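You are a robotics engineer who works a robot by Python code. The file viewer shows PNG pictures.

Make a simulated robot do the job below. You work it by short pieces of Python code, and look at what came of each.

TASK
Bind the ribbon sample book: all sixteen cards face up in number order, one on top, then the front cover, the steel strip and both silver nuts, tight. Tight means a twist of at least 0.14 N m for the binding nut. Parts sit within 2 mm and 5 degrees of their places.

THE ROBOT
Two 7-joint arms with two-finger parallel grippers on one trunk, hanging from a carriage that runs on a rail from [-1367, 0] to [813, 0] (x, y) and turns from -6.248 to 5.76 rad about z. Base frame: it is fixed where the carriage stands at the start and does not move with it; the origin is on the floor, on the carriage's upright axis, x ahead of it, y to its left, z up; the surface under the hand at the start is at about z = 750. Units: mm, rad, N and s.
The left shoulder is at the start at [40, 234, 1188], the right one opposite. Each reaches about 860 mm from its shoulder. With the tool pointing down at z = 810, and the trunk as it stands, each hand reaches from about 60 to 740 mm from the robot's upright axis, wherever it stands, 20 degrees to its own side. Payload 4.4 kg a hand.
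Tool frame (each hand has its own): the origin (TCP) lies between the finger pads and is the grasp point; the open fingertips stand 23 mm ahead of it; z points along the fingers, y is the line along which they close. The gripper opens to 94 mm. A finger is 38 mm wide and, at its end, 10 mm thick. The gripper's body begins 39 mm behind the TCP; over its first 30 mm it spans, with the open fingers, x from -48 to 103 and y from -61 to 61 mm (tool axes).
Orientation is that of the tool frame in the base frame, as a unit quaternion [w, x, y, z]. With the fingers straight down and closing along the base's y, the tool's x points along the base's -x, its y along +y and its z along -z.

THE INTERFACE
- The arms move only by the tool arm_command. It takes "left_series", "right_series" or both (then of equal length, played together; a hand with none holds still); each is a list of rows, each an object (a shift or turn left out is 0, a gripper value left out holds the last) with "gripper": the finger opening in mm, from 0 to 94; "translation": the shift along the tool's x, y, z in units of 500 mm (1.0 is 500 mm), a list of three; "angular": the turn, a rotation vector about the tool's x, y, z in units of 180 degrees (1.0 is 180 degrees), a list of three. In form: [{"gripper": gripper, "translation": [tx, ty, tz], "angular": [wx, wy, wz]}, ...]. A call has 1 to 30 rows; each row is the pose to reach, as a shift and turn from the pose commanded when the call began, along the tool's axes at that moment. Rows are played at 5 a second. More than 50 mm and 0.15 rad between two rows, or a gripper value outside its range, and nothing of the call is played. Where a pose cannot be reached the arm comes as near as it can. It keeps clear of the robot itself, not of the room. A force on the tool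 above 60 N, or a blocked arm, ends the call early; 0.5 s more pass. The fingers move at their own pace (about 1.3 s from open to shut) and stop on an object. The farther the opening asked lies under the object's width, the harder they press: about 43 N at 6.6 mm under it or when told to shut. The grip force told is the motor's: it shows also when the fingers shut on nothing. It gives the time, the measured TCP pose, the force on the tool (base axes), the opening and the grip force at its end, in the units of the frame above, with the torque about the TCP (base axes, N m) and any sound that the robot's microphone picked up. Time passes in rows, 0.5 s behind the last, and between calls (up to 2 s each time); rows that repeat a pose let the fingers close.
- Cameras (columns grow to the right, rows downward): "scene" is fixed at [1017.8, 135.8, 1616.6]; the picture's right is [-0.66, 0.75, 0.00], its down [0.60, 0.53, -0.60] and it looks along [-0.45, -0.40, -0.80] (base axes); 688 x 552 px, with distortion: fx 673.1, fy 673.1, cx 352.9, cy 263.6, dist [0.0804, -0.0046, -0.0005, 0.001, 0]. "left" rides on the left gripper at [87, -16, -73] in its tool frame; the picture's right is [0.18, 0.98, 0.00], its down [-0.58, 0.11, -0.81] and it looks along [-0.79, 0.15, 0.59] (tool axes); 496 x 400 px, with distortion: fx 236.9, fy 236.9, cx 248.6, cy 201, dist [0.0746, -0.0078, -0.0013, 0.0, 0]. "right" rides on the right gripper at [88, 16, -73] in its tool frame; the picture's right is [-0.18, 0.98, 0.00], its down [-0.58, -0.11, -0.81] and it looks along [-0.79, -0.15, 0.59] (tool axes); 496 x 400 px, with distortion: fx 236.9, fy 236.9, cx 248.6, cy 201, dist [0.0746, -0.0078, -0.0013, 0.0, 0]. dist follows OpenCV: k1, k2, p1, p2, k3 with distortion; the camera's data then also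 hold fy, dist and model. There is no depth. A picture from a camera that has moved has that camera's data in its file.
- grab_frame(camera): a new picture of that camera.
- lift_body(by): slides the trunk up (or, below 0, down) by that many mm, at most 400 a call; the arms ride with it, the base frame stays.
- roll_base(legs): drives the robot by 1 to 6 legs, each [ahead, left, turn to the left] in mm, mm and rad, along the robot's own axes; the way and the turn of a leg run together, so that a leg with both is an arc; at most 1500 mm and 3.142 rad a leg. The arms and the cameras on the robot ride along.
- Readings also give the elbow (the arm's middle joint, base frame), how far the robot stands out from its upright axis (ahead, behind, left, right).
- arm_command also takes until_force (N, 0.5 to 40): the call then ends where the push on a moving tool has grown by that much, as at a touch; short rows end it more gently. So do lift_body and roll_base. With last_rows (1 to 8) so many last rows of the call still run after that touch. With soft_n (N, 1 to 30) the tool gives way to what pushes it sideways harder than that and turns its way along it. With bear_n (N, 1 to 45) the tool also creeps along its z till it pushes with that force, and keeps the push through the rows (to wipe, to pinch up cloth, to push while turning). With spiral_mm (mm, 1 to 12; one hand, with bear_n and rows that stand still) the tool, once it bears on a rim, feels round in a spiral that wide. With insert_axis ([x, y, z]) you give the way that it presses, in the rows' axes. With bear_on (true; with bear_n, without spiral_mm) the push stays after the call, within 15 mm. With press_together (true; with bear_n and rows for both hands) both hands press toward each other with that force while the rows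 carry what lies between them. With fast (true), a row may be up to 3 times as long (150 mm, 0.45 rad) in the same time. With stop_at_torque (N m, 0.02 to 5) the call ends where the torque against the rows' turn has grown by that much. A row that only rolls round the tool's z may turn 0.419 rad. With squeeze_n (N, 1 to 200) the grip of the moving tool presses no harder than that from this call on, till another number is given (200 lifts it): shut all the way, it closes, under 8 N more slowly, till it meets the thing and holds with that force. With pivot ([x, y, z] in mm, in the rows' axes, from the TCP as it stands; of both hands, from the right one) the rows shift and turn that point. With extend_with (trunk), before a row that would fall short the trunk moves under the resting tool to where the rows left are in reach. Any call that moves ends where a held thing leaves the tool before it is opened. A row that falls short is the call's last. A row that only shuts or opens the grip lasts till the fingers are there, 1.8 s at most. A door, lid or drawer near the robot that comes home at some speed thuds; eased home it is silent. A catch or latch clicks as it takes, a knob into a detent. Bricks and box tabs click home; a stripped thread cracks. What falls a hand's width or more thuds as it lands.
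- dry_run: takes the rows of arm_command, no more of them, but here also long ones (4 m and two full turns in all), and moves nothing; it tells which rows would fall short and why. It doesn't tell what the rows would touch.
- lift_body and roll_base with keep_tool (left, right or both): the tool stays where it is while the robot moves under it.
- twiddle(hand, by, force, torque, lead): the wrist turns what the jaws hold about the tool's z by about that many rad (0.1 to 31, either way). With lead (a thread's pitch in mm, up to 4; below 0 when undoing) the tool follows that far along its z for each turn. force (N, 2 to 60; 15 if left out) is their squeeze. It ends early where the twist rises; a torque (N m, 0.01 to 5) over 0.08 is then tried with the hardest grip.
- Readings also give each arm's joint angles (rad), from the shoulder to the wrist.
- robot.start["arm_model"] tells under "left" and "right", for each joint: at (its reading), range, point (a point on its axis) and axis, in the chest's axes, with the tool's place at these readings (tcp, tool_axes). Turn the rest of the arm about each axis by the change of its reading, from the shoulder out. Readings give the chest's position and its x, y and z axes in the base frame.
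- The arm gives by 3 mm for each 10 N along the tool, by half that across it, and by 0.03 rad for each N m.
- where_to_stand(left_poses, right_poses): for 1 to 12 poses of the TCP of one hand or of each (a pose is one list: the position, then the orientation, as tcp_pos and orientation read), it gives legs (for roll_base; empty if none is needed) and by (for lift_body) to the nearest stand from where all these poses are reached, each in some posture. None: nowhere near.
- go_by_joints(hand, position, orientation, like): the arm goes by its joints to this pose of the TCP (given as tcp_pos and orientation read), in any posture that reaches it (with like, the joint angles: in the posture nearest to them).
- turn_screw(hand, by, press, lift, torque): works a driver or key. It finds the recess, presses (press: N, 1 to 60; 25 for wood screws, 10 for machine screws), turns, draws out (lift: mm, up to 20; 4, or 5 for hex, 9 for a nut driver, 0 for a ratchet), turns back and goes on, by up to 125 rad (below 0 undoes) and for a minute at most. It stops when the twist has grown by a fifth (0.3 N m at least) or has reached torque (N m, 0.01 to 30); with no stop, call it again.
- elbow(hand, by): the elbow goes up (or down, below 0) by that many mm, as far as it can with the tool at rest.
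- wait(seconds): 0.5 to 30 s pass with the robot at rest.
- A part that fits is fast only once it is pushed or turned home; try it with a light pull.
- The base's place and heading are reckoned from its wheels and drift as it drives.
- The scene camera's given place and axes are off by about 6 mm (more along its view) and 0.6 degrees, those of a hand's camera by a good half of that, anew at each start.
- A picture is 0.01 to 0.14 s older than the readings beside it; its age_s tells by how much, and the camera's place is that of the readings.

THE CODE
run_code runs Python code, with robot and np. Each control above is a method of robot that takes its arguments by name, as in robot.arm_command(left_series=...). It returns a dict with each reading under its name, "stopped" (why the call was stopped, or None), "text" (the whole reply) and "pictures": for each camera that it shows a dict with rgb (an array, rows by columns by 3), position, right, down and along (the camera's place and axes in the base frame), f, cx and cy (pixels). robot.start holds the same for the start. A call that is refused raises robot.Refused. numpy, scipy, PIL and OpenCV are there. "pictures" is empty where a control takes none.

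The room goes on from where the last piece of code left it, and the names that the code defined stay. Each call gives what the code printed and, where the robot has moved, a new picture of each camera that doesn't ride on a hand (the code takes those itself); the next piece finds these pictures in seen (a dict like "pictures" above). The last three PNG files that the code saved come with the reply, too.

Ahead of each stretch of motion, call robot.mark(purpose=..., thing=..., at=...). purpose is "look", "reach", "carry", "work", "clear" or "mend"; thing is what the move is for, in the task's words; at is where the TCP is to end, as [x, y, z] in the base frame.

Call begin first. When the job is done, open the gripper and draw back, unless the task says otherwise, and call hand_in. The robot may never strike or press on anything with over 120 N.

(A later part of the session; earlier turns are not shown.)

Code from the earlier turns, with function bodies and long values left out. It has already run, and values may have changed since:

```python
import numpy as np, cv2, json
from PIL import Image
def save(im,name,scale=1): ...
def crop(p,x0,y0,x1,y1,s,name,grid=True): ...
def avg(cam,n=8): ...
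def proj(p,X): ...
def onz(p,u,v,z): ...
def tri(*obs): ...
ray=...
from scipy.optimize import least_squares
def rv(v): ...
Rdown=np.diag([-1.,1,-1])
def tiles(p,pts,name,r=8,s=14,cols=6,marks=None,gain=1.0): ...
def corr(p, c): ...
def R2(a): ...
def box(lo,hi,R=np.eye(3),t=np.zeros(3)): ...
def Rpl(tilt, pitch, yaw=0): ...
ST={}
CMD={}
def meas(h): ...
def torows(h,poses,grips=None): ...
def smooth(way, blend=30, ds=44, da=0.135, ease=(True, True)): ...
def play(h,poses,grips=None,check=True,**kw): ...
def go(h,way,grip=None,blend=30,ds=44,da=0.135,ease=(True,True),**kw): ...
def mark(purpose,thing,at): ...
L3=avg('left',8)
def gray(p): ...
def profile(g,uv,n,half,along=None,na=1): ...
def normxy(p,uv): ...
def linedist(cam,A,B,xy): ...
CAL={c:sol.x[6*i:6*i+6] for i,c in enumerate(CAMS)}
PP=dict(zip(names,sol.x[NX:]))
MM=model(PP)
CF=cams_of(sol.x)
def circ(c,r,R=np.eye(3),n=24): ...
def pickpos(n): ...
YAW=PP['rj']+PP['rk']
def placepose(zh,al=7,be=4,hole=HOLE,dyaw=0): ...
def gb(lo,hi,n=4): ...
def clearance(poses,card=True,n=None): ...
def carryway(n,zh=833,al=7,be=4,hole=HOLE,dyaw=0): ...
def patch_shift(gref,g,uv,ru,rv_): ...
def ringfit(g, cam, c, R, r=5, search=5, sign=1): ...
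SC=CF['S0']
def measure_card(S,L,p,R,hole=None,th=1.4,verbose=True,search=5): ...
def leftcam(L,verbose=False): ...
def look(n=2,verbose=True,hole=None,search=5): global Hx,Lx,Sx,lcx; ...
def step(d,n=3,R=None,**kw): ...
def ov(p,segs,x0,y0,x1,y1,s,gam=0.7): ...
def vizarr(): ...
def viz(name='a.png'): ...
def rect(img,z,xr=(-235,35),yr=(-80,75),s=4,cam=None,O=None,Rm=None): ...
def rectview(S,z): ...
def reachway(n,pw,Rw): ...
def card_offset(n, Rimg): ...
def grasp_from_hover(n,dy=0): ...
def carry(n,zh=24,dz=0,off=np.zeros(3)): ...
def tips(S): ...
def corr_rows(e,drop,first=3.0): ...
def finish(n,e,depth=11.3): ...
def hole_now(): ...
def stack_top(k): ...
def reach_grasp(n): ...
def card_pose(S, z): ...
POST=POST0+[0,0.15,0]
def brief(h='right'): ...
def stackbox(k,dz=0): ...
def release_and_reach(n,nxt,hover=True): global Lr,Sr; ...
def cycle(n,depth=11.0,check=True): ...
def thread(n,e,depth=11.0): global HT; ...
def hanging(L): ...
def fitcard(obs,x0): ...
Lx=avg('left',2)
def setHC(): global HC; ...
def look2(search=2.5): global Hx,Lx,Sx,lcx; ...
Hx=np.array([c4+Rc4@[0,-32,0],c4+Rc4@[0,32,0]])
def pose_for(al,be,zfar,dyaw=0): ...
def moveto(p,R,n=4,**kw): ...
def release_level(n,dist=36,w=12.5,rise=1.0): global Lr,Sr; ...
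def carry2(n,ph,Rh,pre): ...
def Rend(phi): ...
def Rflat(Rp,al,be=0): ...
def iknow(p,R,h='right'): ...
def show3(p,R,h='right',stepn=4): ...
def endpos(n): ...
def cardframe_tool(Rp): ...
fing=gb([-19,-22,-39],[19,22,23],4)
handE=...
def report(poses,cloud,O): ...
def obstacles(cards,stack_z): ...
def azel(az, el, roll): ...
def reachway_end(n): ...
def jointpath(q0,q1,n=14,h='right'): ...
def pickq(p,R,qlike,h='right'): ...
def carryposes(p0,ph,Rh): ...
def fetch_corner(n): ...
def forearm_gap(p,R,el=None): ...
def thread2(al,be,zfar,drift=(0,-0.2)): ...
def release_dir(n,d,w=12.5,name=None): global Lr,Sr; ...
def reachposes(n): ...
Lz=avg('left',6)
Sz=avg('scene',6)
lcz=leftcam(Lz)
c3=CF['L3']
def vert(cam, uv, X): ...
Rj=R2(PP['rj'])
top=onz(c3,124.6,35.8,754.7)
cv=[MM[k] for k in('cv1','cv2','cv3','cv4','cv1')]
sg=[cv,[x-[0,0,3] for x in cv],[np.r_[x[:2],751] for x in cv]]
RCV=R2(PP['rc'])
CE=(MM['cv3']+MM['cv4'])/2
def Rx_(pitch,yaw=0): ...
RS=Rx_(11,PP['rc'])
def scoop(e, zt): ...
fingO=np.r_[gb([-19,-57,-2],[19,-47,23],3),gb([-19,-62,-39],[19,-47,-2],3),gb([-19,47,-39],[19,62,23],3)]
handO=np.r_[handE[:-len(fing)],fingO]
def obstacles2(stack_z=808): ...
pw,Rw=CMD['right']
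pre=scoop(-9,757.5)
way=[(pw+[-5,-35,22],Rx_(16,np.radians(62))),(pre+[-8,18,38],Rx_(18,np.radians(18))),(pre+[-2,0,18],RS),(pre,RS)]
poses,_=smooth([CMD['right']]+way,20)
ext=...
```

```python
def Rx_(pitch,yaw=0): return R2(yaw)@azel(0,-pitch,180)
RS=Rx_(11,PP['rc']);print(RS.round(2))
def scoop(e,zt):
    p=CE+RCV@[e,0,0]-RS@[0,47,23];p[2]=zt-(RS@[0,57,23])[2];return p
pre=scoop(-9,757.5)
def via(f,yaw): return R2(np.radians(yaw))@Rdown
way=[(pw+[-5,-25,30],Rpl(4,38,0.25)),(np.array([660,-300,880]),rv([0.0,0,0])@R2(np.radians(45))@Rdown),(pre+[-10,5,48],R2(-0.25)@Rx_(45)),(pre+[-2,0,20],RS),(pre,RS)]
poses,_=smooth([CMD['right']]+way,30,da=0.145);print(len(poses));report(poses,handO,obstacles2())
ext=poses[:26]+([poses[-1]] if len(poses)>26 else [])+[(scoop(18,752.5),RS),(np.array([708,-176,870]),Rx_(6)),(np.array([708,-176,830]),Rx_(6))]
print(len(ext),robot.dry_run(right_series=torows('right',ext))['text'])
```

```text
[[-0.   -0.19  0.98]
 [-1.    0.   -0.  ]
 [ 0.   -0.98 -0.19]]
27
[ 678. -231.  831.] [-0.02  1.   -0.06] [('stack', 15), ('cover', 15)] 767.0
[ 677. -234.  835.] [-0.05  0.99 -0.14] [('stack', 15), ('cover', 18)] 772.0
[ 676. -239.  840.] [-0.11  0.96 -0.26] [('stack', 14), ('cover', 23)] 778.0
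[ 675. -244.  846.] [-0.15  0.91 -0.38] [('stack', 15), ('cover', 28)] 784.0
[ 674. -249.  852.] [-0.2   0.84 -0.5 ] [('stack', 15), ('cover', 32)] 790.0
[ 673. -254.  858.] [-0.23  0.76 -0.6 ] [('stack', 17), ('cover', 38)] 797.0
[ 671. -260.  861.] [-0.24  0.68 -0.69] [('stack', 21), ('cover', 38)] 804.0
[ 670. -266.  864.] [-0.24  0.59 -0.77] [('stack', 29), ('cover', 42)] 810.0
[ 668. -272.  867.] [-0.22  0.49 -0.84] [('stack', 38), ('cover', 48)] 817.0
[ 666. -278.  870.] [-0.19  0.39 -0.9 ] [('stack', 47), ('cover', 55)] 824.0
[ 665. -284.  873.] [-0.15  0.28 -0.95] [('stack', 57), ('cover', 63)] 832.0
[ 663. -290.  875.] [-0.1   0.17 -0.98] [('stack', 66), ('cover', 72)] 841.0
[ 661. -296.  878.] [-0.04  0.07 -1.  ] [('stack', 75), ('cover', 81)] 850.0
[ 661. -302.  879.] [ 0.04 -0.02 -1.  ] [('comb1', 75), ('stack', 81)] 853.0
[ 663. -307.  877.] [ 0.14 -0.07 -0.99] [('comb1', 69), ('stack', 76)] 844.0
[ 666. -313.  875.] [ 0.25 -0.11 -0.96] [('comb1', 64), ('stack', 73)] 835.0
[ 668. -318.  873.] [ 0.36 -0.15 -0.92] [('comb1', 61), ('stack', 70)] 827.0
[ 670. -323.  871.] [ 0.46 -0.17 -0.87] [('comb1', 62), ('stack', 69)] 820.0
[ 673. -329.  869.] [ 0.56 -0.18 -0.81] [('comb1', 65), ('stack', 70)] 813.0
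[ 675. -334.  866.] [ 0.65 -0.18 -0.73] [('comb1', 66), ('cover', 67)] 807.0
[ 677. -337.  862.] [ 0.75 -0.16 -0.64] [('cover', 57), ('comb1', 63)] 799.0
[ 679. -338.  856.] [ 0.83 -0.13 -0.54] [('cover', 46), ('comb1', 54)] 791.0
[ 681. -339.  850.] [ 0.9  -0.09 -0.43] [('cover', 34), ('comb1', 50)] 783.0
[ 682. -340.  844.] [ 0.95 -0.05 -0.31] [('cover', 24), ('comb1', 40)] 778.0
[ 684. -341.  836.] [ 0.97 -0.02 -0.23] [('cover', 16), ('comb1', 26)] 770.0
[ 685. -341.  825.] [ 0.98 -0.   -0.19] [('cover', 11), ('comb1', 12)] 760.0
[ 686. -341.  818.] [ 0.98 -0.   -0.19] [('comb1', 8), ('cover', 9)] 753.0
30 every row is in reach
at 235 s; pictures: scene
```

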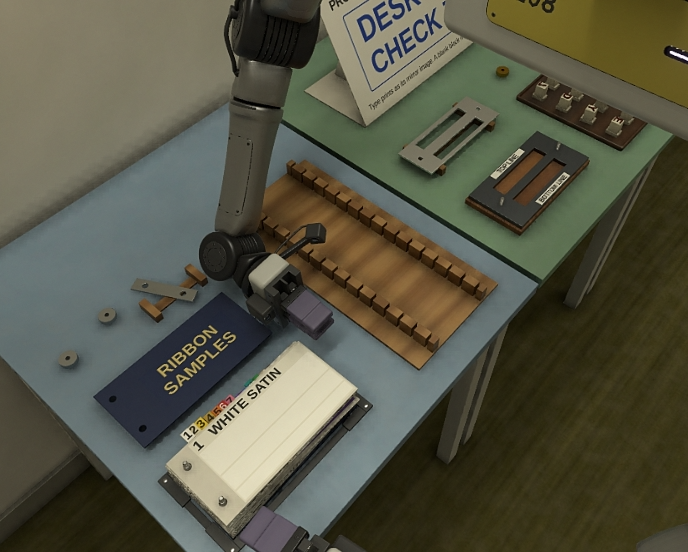

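```python
pre=scoop(-9,760)
way=[(pw+[-5,-25,30],Rpl(4,38,0.25)),(np.array([660,-300,880]),R2(np.radians(45))@Rdown),(pre+[-10,5,46],R2(-0.25)@Rx_(45)),(pre+[-2,0,19],RS),(pre,RS)]
mark('reach','front cover',scoop(18,752.5))
go('right',way,grip=lambda i:94 if i>0.6 else None,blend=30,da=0.145);brief();print(ST['right_joint angles'])
R7=avg('right',6);S7=avg('scene',4);p,R=meas('right');rc=corr(R7,CAL['right'])
sg=[cv,[x-[0,0,3.4] for x in cv],[np.r_[x[:2],751] for x in cv]]+box([-19,47,-2],[19,57,23],R,p)
Image.fromarray(ov(rc,sg,200,20,496,260,4,0.55)).save('a.png');Image.fromarray(ov(dict(SC,rgb=S7['rgb']),sg,200,215,350,345,7)).save('b.png')
```

```text
t=241.2 stop=None p=[ 685.2 -343.1  821. ] err=[-0.71 -2.23  0.66] w=94.0 gf=0.1 F=[0.2, -0.3, -0.5] T=[0.01, 0.0, -0.01] el=[488.1, -488.8, 1140.3] 
[-0.18, 0.827, -1.279, 1.422, -1.6, -1.281, 0.981]
at 241 s; pictures: scene, a.png, b.png
```

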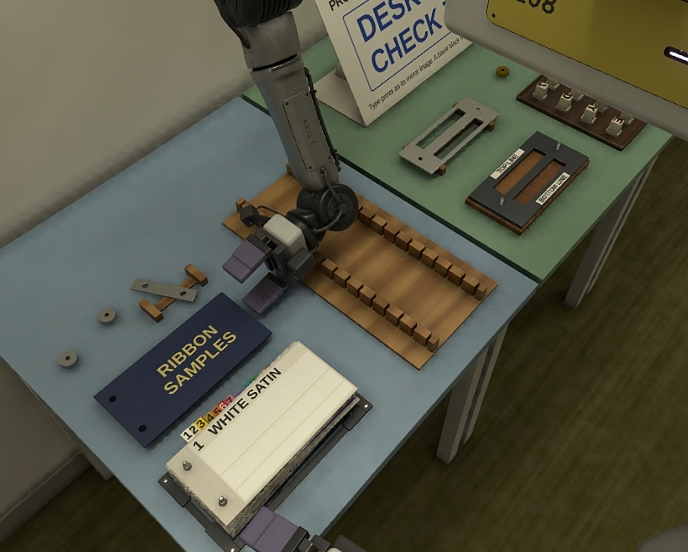

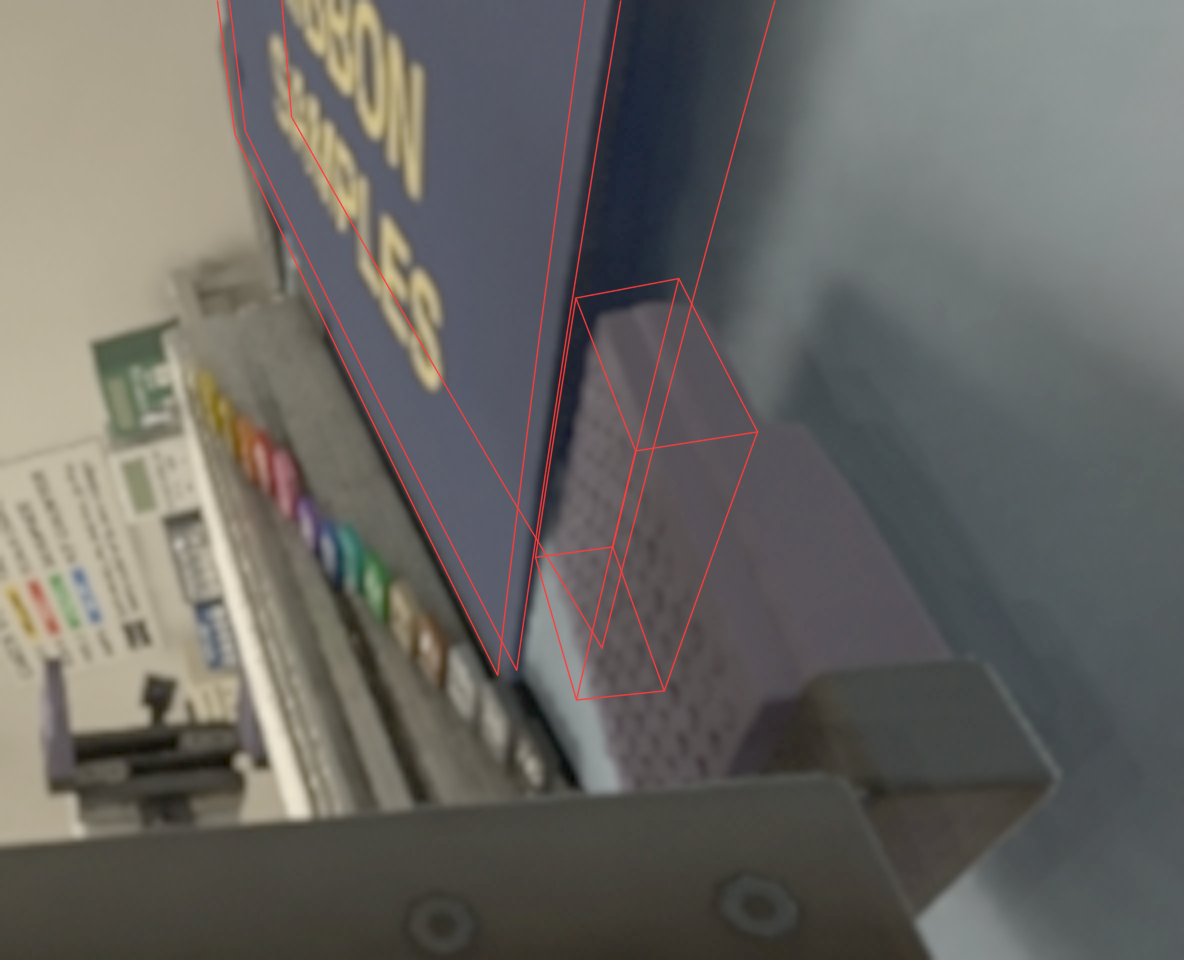

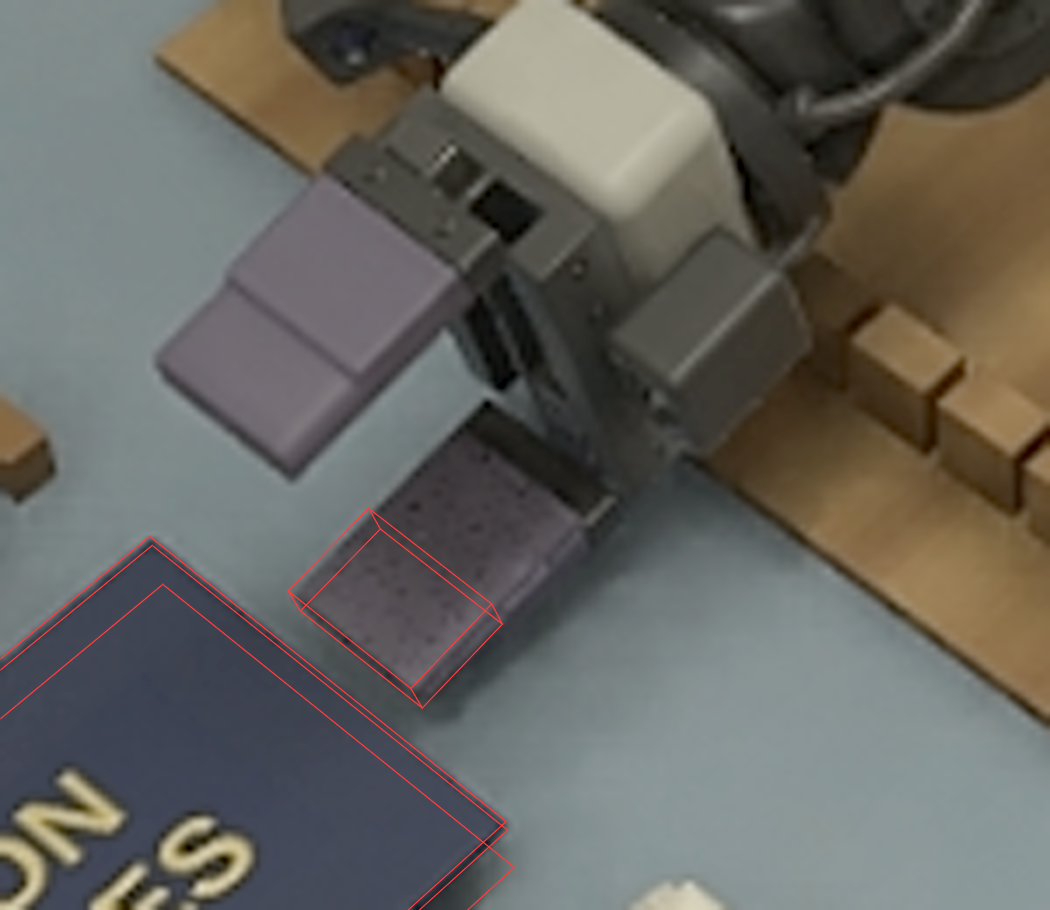

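```python
poses=[(scoop(-8,755.5),RS),(scoop(-6,752.3),RS),(scoop(-1,751.5),RS),(scoop(8,751.5),RS),(scoop(16,751.5),RS),(scoop(20,751.5),RS)]
poses=[(p+[0,1,0],R) for p,R in poses]
r=play('right',poses,until_force=4);brief();print(r['stopped'])
R8=avg('right',4);S8=avg('scene',4);p,R=meas('right');rc=corr(R8,CAL['right'])
sg=[cv,[x-[0,0,3.9] for x in cv]]
Image.fromarray(ov(rc,sg,200,20,496,260,4,0.55)).save('a.png');Image.fromarray(ov(dict(SC,rgb=S8['rgb']),sg,85,235,335,455,4)).save('b.png')
```

```text
t=243.0 stop=None p=[ 714.9 -342.1  812.9] err=[-0.01 -2.14  1.06] w=94.0 gf=0.1 F=[1.0, 0.3, -0.5] T=[0.01, -0.02, 0.01] el=[498.4, -482.4, 1132.1] 
None
at 243 s; pictures: scene, a.png, b.png
```

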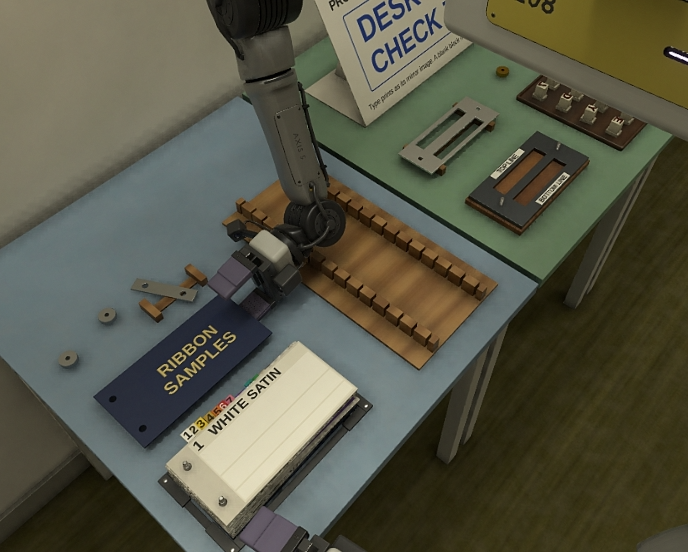

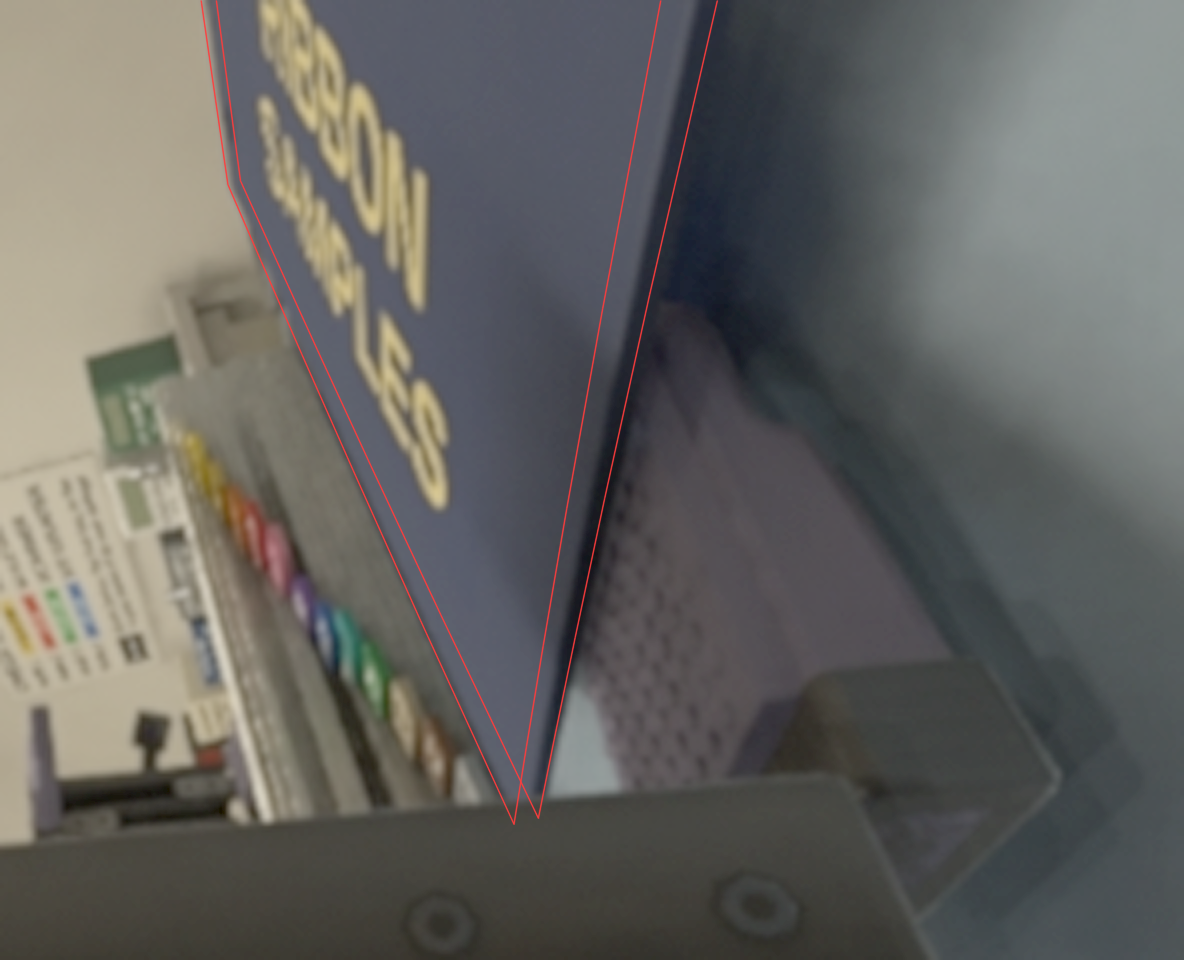

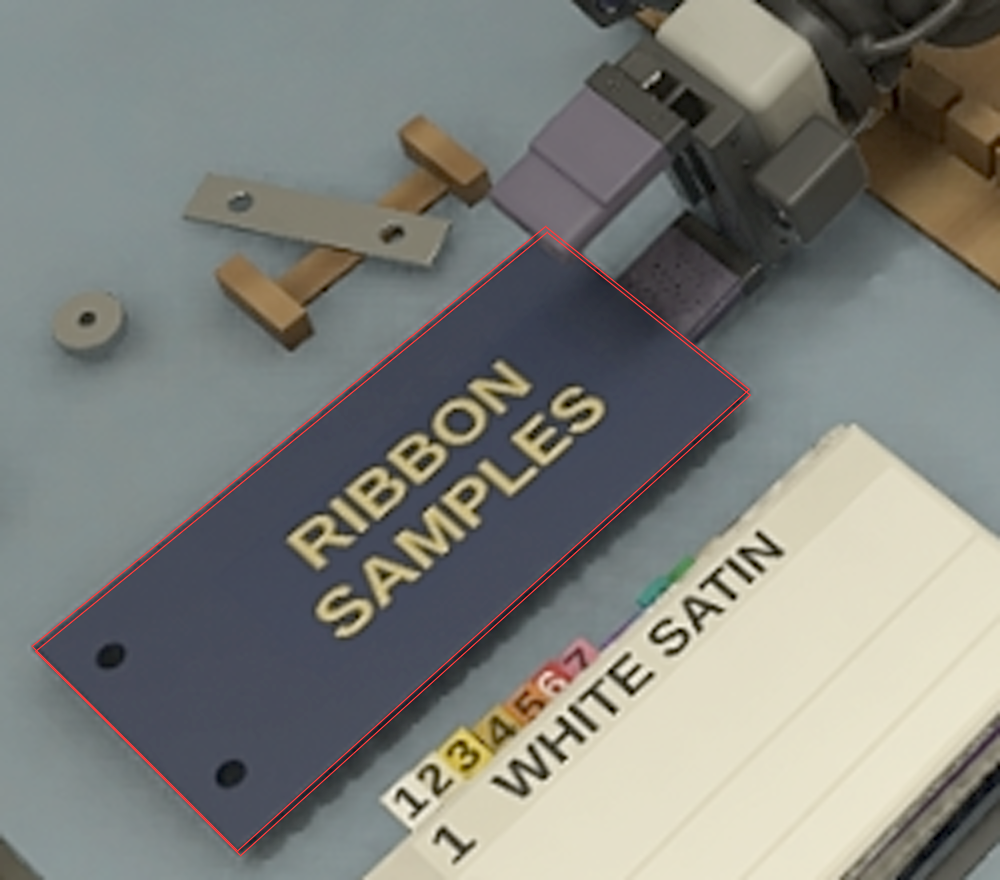

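```python
r=play('right',[CMD['right']],[0],check=False);brief()
R9=avg('right',4);S9=avg('scene',4);L9=avg('left',4);save(R9['rgb'],'a.png',2)
p,R=CMD['right'];Rp=np.c_[R[:,2],-R[:,0],-R[:,1]]
gs=gray(S9);Hc=[]
for s in(-1,1):
    c=p+Rp@[216,32*s,3.5];uv,q=ringfit(gs,SC,c,Rp,search=7);o,d=ray(SC,*uv);X=o+d*((c-o)@Rp[:,2])/(d@Rp[:,2]);Hc.append(X);print(uv,q,X,(X-p)@Rp)
Hc=np.array(Hc)
Image.fromarray(ov(dict(SC,rgb=S9['rgb']),[circ(h,5,Rp) for h in Hc]+box([-215,-55,-3.5],[15,55,0],Rp,Hc.mean(0)),85,235,335,455,4)).save('b.png')
```

```text
t=244.8 stop=None p=[ 714.4 -341.8  812.4] err=[-0.51 -1.84  0.56] w=2.4 gf=42.9 F=[-0.1, 0.2, 0.3] T=[-0.01, 0.06, 0.0] el=[498.4, -482.4, 1132.1] 
[108.66 400.01] 1.7352553655866836 [ 928.15 -372.78  773.94] [216.66 -32.11   3.5 ]
[138.43 429.7 ] 1.7440509616400348 [ 928.68 -308.87  773.87] [216.99  31.8    3.5 ]
at 245 s; pictures: scene, a.png, b.png
```

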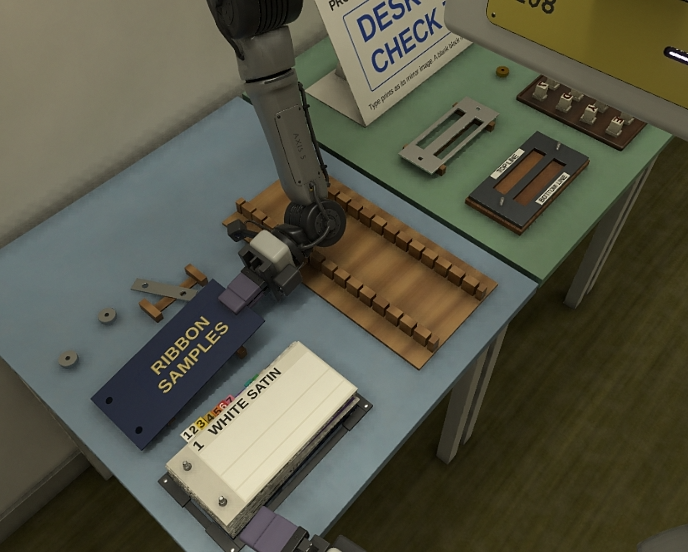

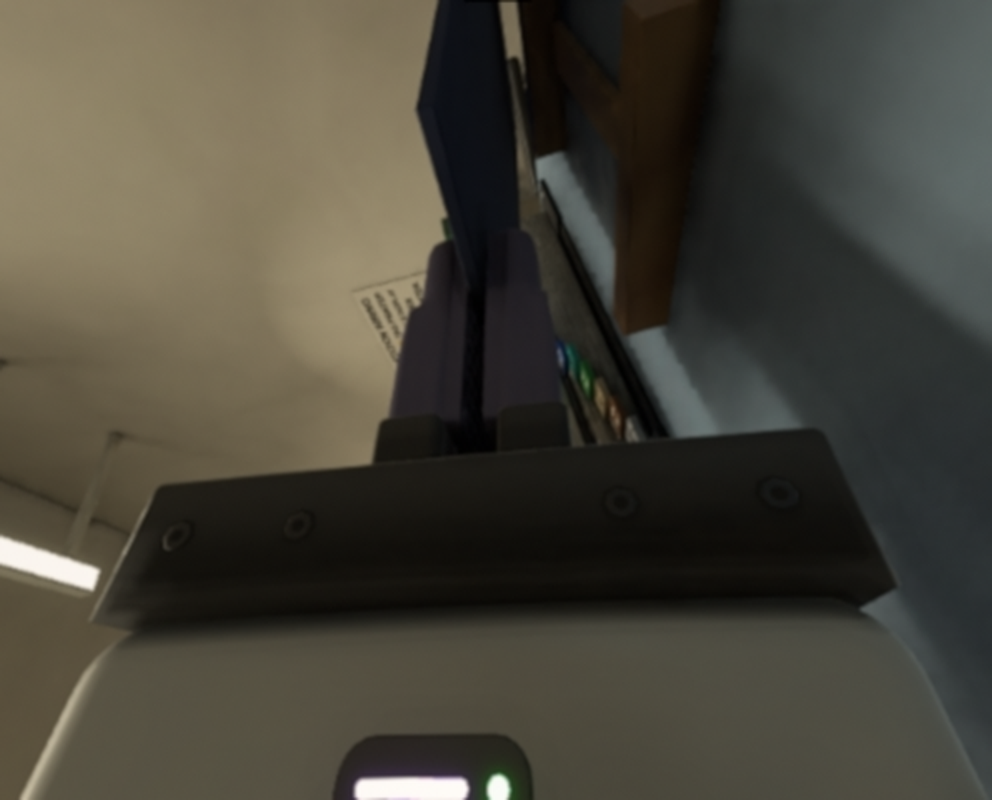

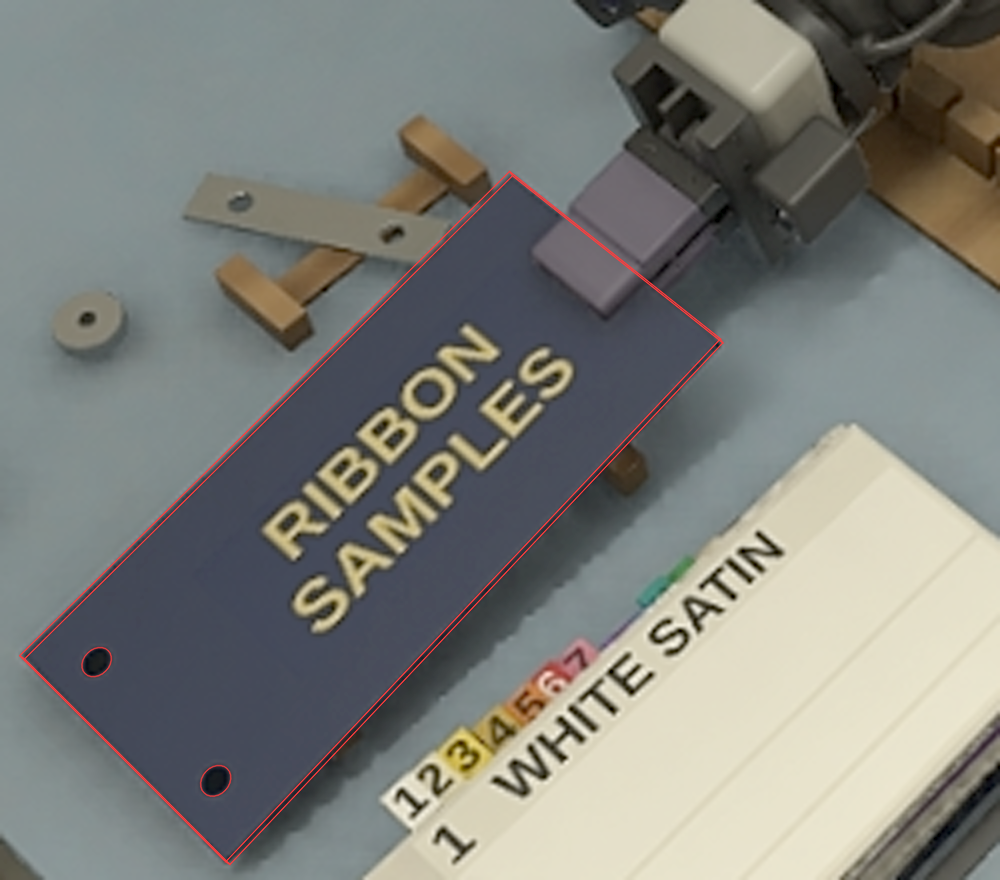

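```python
p0,R0_=CMD['right'];HC=(Hc-p0)@R0_;dyaw=np.arctan2(-(Hc[1,0]-Hc[0,0]),Hc[1,1]-Hc[0,1]);print(np.degrees(dyaw),np.degrees(YAW))
def pose_cover(al,ztop):
    R=Rx_(al,PP['rc']+0.6*(YAW-dyaw));n=-R[:,1];mid=POST.mean(0)+1.5*n*[1,1,0]
    p=mid-R@HC.mean(0);p[2]=ztop-(R@HC.mean(0))[2];return p,R
ph,Rh=pose_cover(4.5,834);print(ph)
way=[(p0+[-3,0,45],Rx_(7,PP['rc'])),(np.array([ph[0],-290,ph[2]+22]),Rh),(ph+[0,0,22],Rh),(ph,Rh)]
poses,_=smooth([CMD['right']]+way,18,ds=35)
coverpts=np.array([[x,0,z] for x in np.linspace(-55,55,12) for z in np.linspace(2,232,24)]);O=obstacles2();O.pop('cover');report(poses,np.r_[handE,coverpts],O)
mark('carry','front cover',ph-[0,0,23]);play('right',poses);brief()
def look3(search=4,signs=(1,-1),name='a.png'):
    global Sx,Lx,Hx,lcx
    Sx=avg('scene',4);Lx=avg('left',4);p,R=CMD['right'];lcx=leftcam(Lx);Rp=np.c_[R[:,2],-R[:,0],-R[:,1]];gs,gl=gray(Sx),gray(Lx);H=[]
    for h in HC:
        c=p+R@h
        us,qs=max((ringfit(gs,SC,c,Rp,search=search,sign=s) for s in signs),key=lambda t:t[1]);ul,ql=ringfit(gl,lcx,c,Rp,search=search+1)
        X,res=tri((SC,*us),(lcx,*ul));H.append(X);print('  ',X-c,res,round(qs,2),round(ql,2))
    Hx=np.array(H);e=Hx-POST;print('  holes-posts',e[0],e[1])
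    sg=[circ(h,5,Rp) for h in Hx]+[circ(X,3) for X in POST]+box([-215,-55,-3],[15,55,0],Rp,Hx.mean(0))
    Image.fromarray(np.hstack([ov(lcx,sg,205,40,295,120,8,0.5),ov(dict(SC,rgb=Sx['rgb']),sg,155,445,235,525,8,0.5)])).save(name);return e
e=look3()
```

```text
-0.47830072344131647 -0.35414866504073106
[ 707.97 -175.53  847.52]
[ 714. -340.  822.] [ 0.98 -0.   -0.18] [('comb1', 18), ('stack', 30)] 780.0
[ 713. -340.  842.] [ 0.99 -0.   -0.14] [('stack', 31), ('comb1', 34)] 799.0
[ 710. -319.  862.] [ 0.99 -0.   -0.1 ] [('stack', 32), ('comb1', 48)] 816.0
[ 708. -289.  868.] [ 1.   -0.   -0.08] [('p1', 36), ('stack', 40)] 822.0
[ 708. -258.  870.] [ 1.   -0.   -0.08] [('p1', 30), ('stack', 38)] 823.0
[ 708. -227.  870.] [ 1.   -0.   -0.08] [('p1', 30), ('stack', 38)] 823.0
[ 708. -199.  870.] [ 1.   -0.   -0.08] [('p2', 30), ('p1', 30)] 823.0
[ 708. -180.  864.] [ 1.   -0.   -0.08] [('p2', 24), ('p1', 24)] 817.0
[ 708. -176.  853.] [ 1.   -0.   -0.08] [('p2', 13), ('p1', 13)] 806.0
[ 708. -176.  848.] [ 1.   -0.   -0.08] [('p2', 8), ('p1', 8)] 801.0
t=247.1 stop=None p=[ 707.3 -176.7  848.7] err=[-0.67 -1.17  1.18] w=2.4 gf=43.2 F=[0.2, 0.7, -0.2] T=[0.02, 0.07, 0.01] el=[487.2, -410.0, 1083.8] 
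   [ 0.95  0.95 -0.44] [array([-0.3,  0.2]), array([-0.1,  0.4])] 1.05 0.77
   [ 0.72  1.65 -0.56] [array([-0.2,  0.1]), array([-0.1,  0.3])] 1.27 1.15
  holes-posts [ 1.04  0.99 11.18] [ 0.87  1.61 11.04]
at 247 s; pictures: scene, a.png
```

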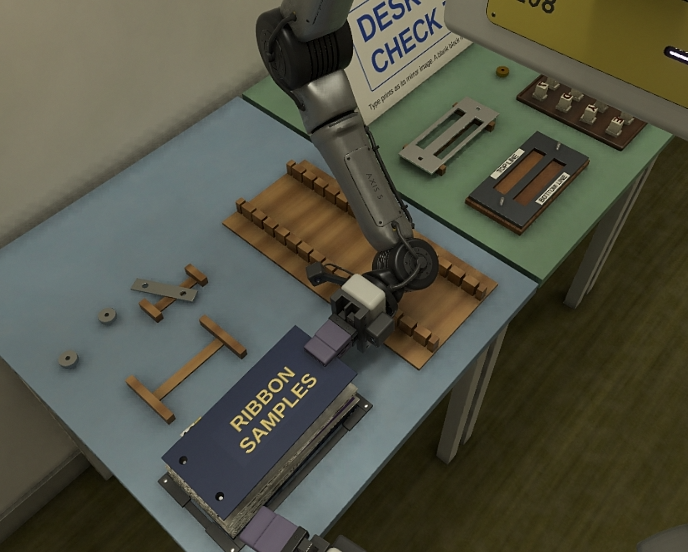

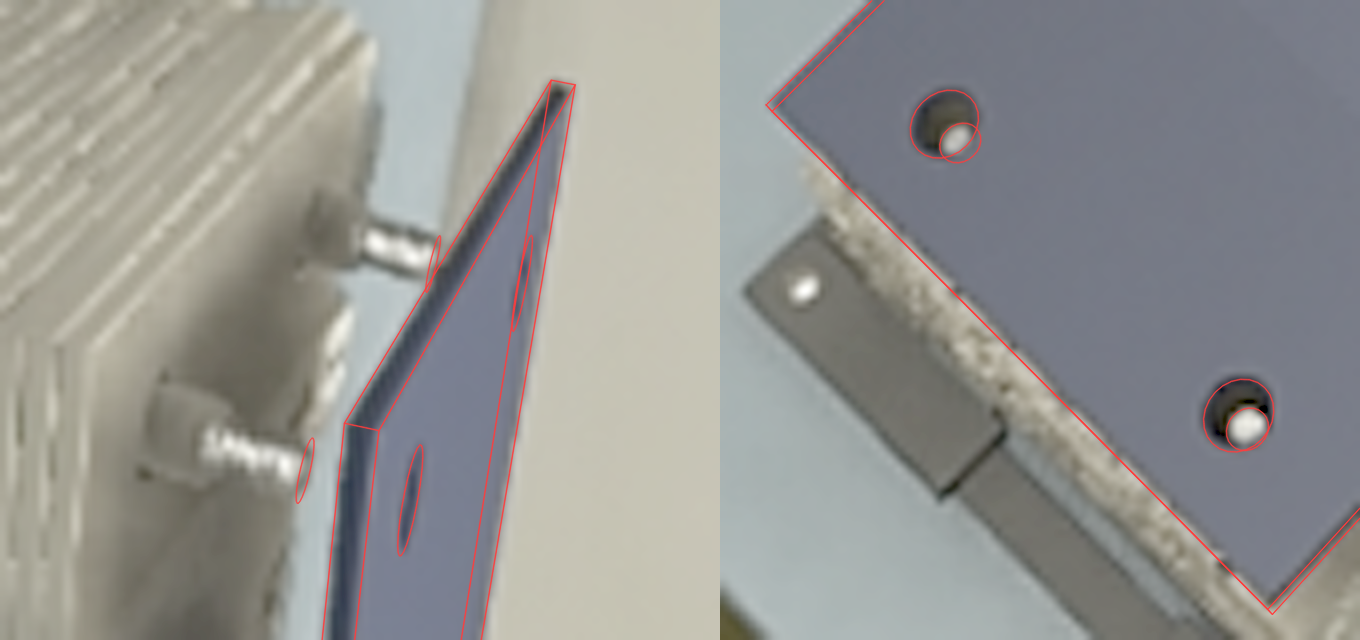

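```python
p0,R0_=CMD['right'];HC=(Hx-p0)@R0_
play('right',[(p0+[-0.7,-1.1,-4],R0_),(p0+[-0.7,-1.1,-13.5],R0_)],check=False,until_force=3);brief();e=look3(2,signs=(1,))
```

```text
t=248.2 stop=None p=[ 705.4 -177.2  835.1] err=[-1.87 -0.57  1.08] w=2.4 gf=43.4 F=[-0.5, 0.1, -0.6] T=[0.01, 0.07, -0.02] el=[487.9, -403.9, 1079.5] 
   [-0.72  1.11  2.8 ] [array([ 0.8, -0.4]), array([ 0.3, -1.2])] 0.95 0.55
   [-0.36 -1.58 -0.94] [array([-0.1,  0. ]), array([-0. ,  0.1])] 1.5 0.48
  holes-posts [-0.38  1.    0.48] [-0.19 -1.07 -3.4 ]
at 248 s; pictures: scene, a.png
```

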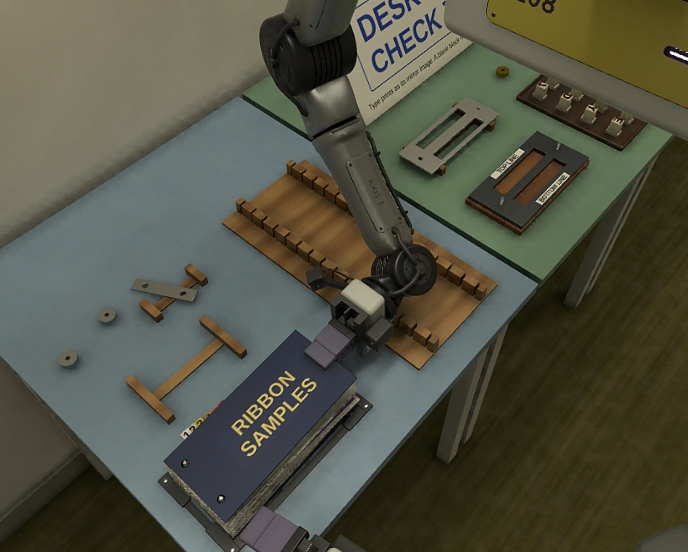

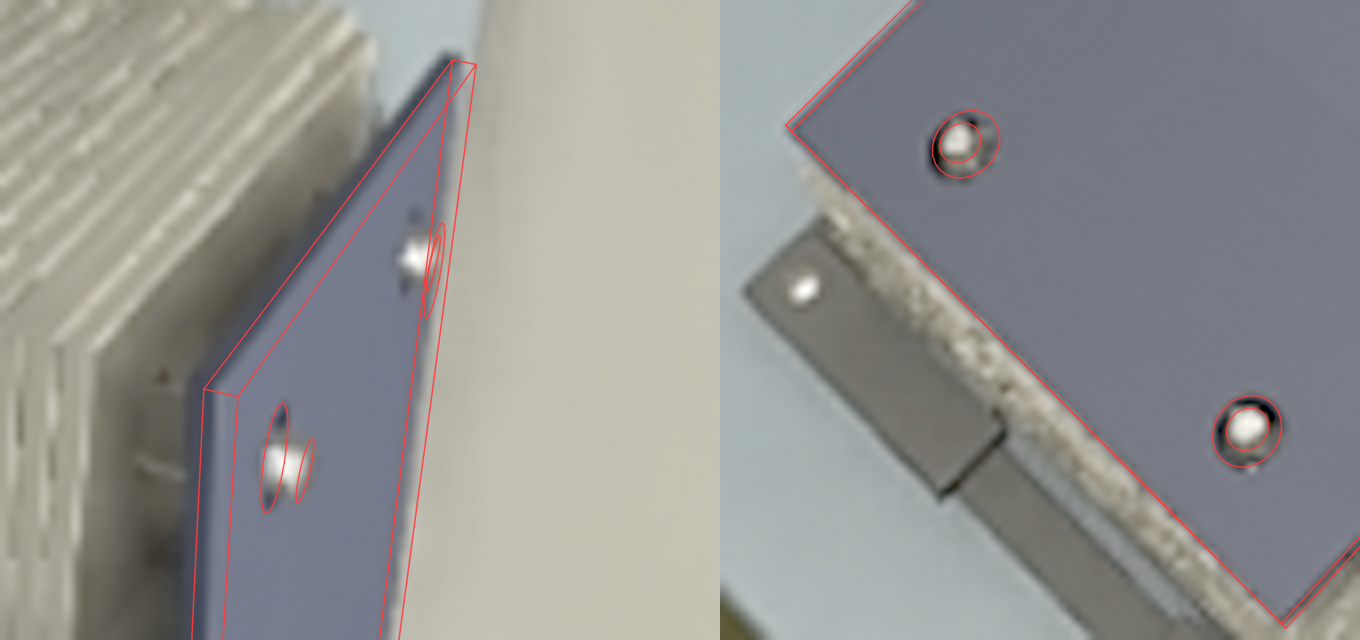

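```python
def edgepts(p,cam,A,B,ts,half=2.5,sign=0,ch=None):
    g=np.sqrt(gray(p)+5) if ch is None else ch;out=[]
    for s in ts:
        X=A+(B-A)*s;uv=proj(cam,X)[0];d=proj(cam,X+(B-A)*0.01)[0]-uv;d/=np.linalg.norm(d);n=np.array([-d[1],d[0]])
        if not(4<uv[0]<g.shape[1]-4 and 4<uv[1]<g.shape[0]-4):continue
        t,pr=profile(g,uv,n,half,d);gr=np.gradient(pr);gr=np.abs(gr) if sign==0 else gr*sign;i=gr.argmax()
        if 1<i<len(t)-2:out.append(uv+n*t[i])
    return np.array(out)
def fit_outline(O,Rp,views,free=(0,1,2,5),prior=(3,3,3,.01,.01,.01)):
    x=np.zeros(6)
    for it,half in enumerate((3,1.8,1.5)):
        W=lambda l,x:O+x[:3]+rv(x[3:])@Rp@np.array(l,float);data=[]
        for p,cam,A,B,ts in views:
            uv=edgepts(p,cam,W(A,x),W(B,x),ts,half)
            if len(uv):data.append((cam,A,B,normxy(cam,uv)))
        def f(y):
            z=np.zeros(6);z[list(free)]=y
            return np.r_[np.concatenate([linedist(c,W(A,z),W(B,z),xy)/0.25 for c,A,B,xy in data]),y/np.array(prior)[list(free)]]
        s=least_squares(f,x[list(free)],loss='soft_l1',x_scale=np.array(prior)[list(free)]);x[list(free)]=s.x
    print('   edge resid px',[round(float(np.median(linedist(c,W(A,x),W(B,x),xy))),2) for c,A,B,xy in data])
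    return O+x[:3],rv(x[3:])@Rp
def cover_pose(S,L,O,Rp):
    lc=leftcam(L);T=np.linspace(0.08,0.92,12)
    views=[(S,SC,(15,-55,0),(15,55,0),T),(S,SC,(15,-55,0),(-100,-55,0),T[:3]),(S,SC,(-130,-55,0),(-215,-55,0),T[::2]),(S,SC,(15,55,-3),(-200,55,-3),T),
           (L,lc,(15,-55,-3),(15,55,-3),T),(L,lc,(15,-55,0),(-40,-55,0),T[::2]),(L,lc,(15,55,-3),(-60,55,-3),T)]
    return fit_outline(O,Rp,views)+(lc,)
p,R=CMD['right'];Rp=np.c_[R[:,2],-R[:,0],-R[:,1]]
Oc,Rc_,lcx=cover_pose(Sx,Lx,p+R@HC.mean(0),Rp)
Hx=np.array([Oc+Rc_@[0,-32,0],Oc+Rc_@[0,32,0]]);print(Hx-POST)
def showcover(name='a.png'):
    sg=[circ(h,5,Rc_) for h in Hx]+[circ(X,3) for X in POST]+box([-215,-55,-3],[15,55,0],Rc_,Oc)
    Image.fromarray(np.hstack([ov(lcx,sg,205,40,295,120,8,0.5),ov(dict(SC,rgb=Sx['rgb']),sg,155,445,235,525,8,0.5)])).save(name)
showcover()
```

```text
edge resid px [-0.09, 0.82, 0.12, -0.14, 0.1, -0.0, -0.19]
[[ 0.32 -0.15 -0.26]
 [ 0.24 -0.14 -0.26]]
at 248 s; pictures: a.png
```

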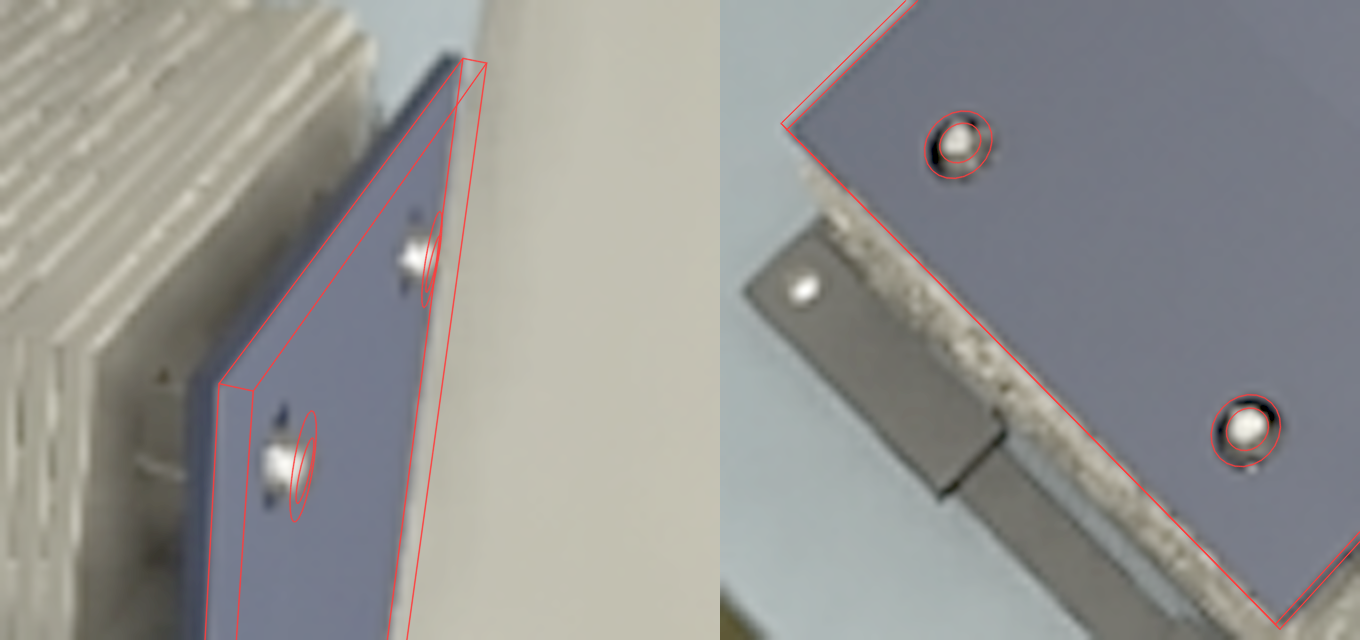

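```python
def cover_pose(S,L,O,Rp):
    lc=leftcam(L);T=np.linspace(0.08,0.92,12)
    views=[(S,SC,(15,-55,0),(15,55,0),T),(S,SC,(15,-55,0),(-20,-55,0),T[::2]),(S,SC,(-130,-55,0),(-215,-55,0),T[::2]),(S,SC,(15,55,-3),(-200,55,-3),T),
           (L,lc,(15,-55,0),(15,55,0),T),(L,lc,(15,-55,0),(-8,-55,0),T[::2]),(L,lc,(15,55,0),(-60,55,0),T)]
    return fit_outline(O,Rp,views)+(lc,)
Oc,Rc_,lcx=cover_pose(Sx,Lx,Oc+[-0.35,-1.1,-3],Rp)
Hx=np.array([Oc+Rc_@[0,-32,0],Oc+Rc_@[0,32,0]]);print(Hx-POST);showcover()
```

```text
edge resid px [-0.02, 0.23, 0.01, -0.52, 0.07, -0.11, -0.1]
[[ 0.12 -0.83 -3.35]
 [-0.2  -0.82 -3.35]]
at 248 s; pictures: a.png
```

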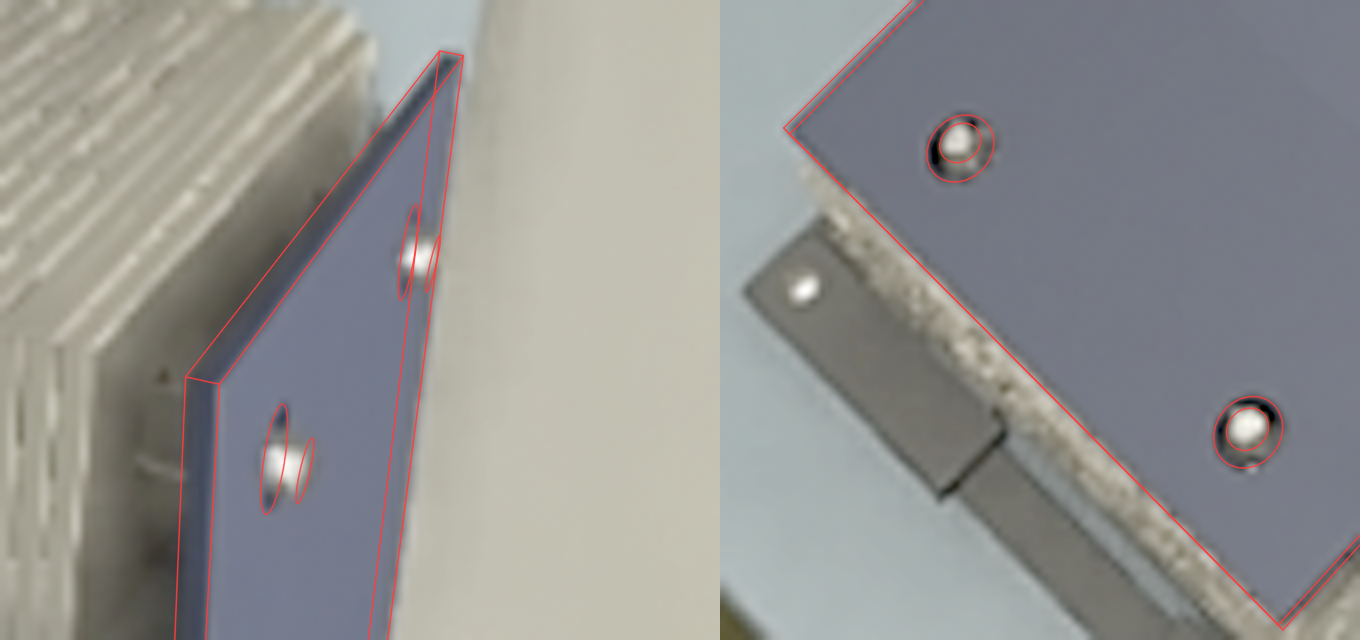

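```python
p0,R0_=CMD['right'];HC=(Hx-p0)@R0_
r=play('right',[(p0+[0.2,0.8,-2],R0_),(p0+[0.2,0.9,-5],R0_),(p0+[0.2,0.9,-8.2],R0_)],check=False,until_force=3);brief()
Sx=avg('scene',4);Lx=avg('left',4);p,R=CMD['right']
Oc,Rc_,lcx=cover_pose(Sx,Lx,p+R@HC.mean(0),Rc_);Hx=np.array([Oc+Rc_@[0,-32,0],Oc+Rc_@[0,32,0]]);print(Hx-POST);showcover()
```

```text
t=249.2 stop=None p=[ 707.  -176.4  824.7] err=[-0.47 -0.67 -1.12] w=2.4 gf=43.2 F=[-0.5, 0.1, -1.5] T=[0.0, 0.05, 0.02] el=[489.6, -394.7, 1074.1] 
   edge resid px [-0.96, 0.11, 0.12, -0.62, 0.07, -0.08, -0.04]
[[  3.44   0.22 -11.36]
 [  3.09   0.22 -11.36]]
at 249 s; pictures: scene, a.png
```

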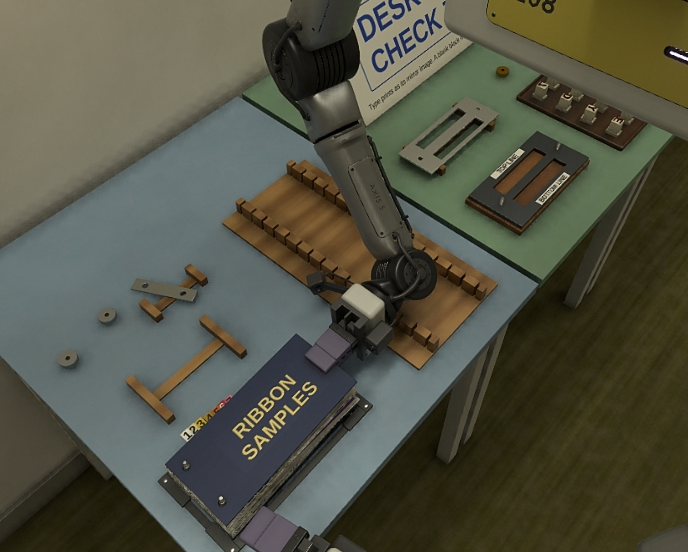

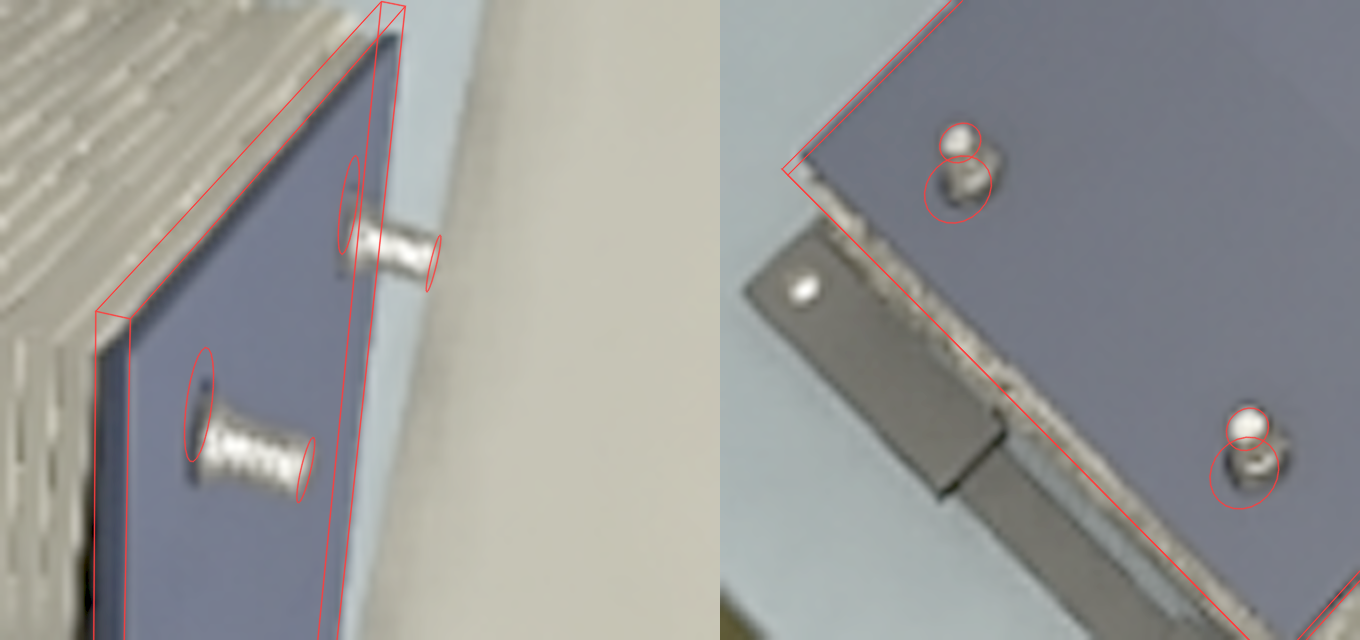

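```python
release_dir(0,np.array([-33,0,1.5]),w=8,name='front cover')
Lz=avg('left',6);Sz=avg('scene',6);lcz=leftcam(Lz);Rz=avg('right',6)
Image.fromarray(ov(lcz,stackbox(16,3)+stackbox(0),125,10,275,250,5)).save('a.png')
rc=corr(Rz,CAL['right'])
Image.fromarray(ov(rc,stackbox(16,3)+stackbox(0),150,0,496,260,3.5,0.55)).save('c.png')
```

```text
t=250.8 stop=None p=[ 674.5 -176.   828.2] err=[ 0.03 -0.48  0.88] w=8.8 gf=0.0 F=[0.6, -0.1, -0.9] T=[0.01, -0.01, 0.04] el=[476.3, -394.6, 1079.8]
at 251 s; pictures: scene, b.png, a.png, c.png
```

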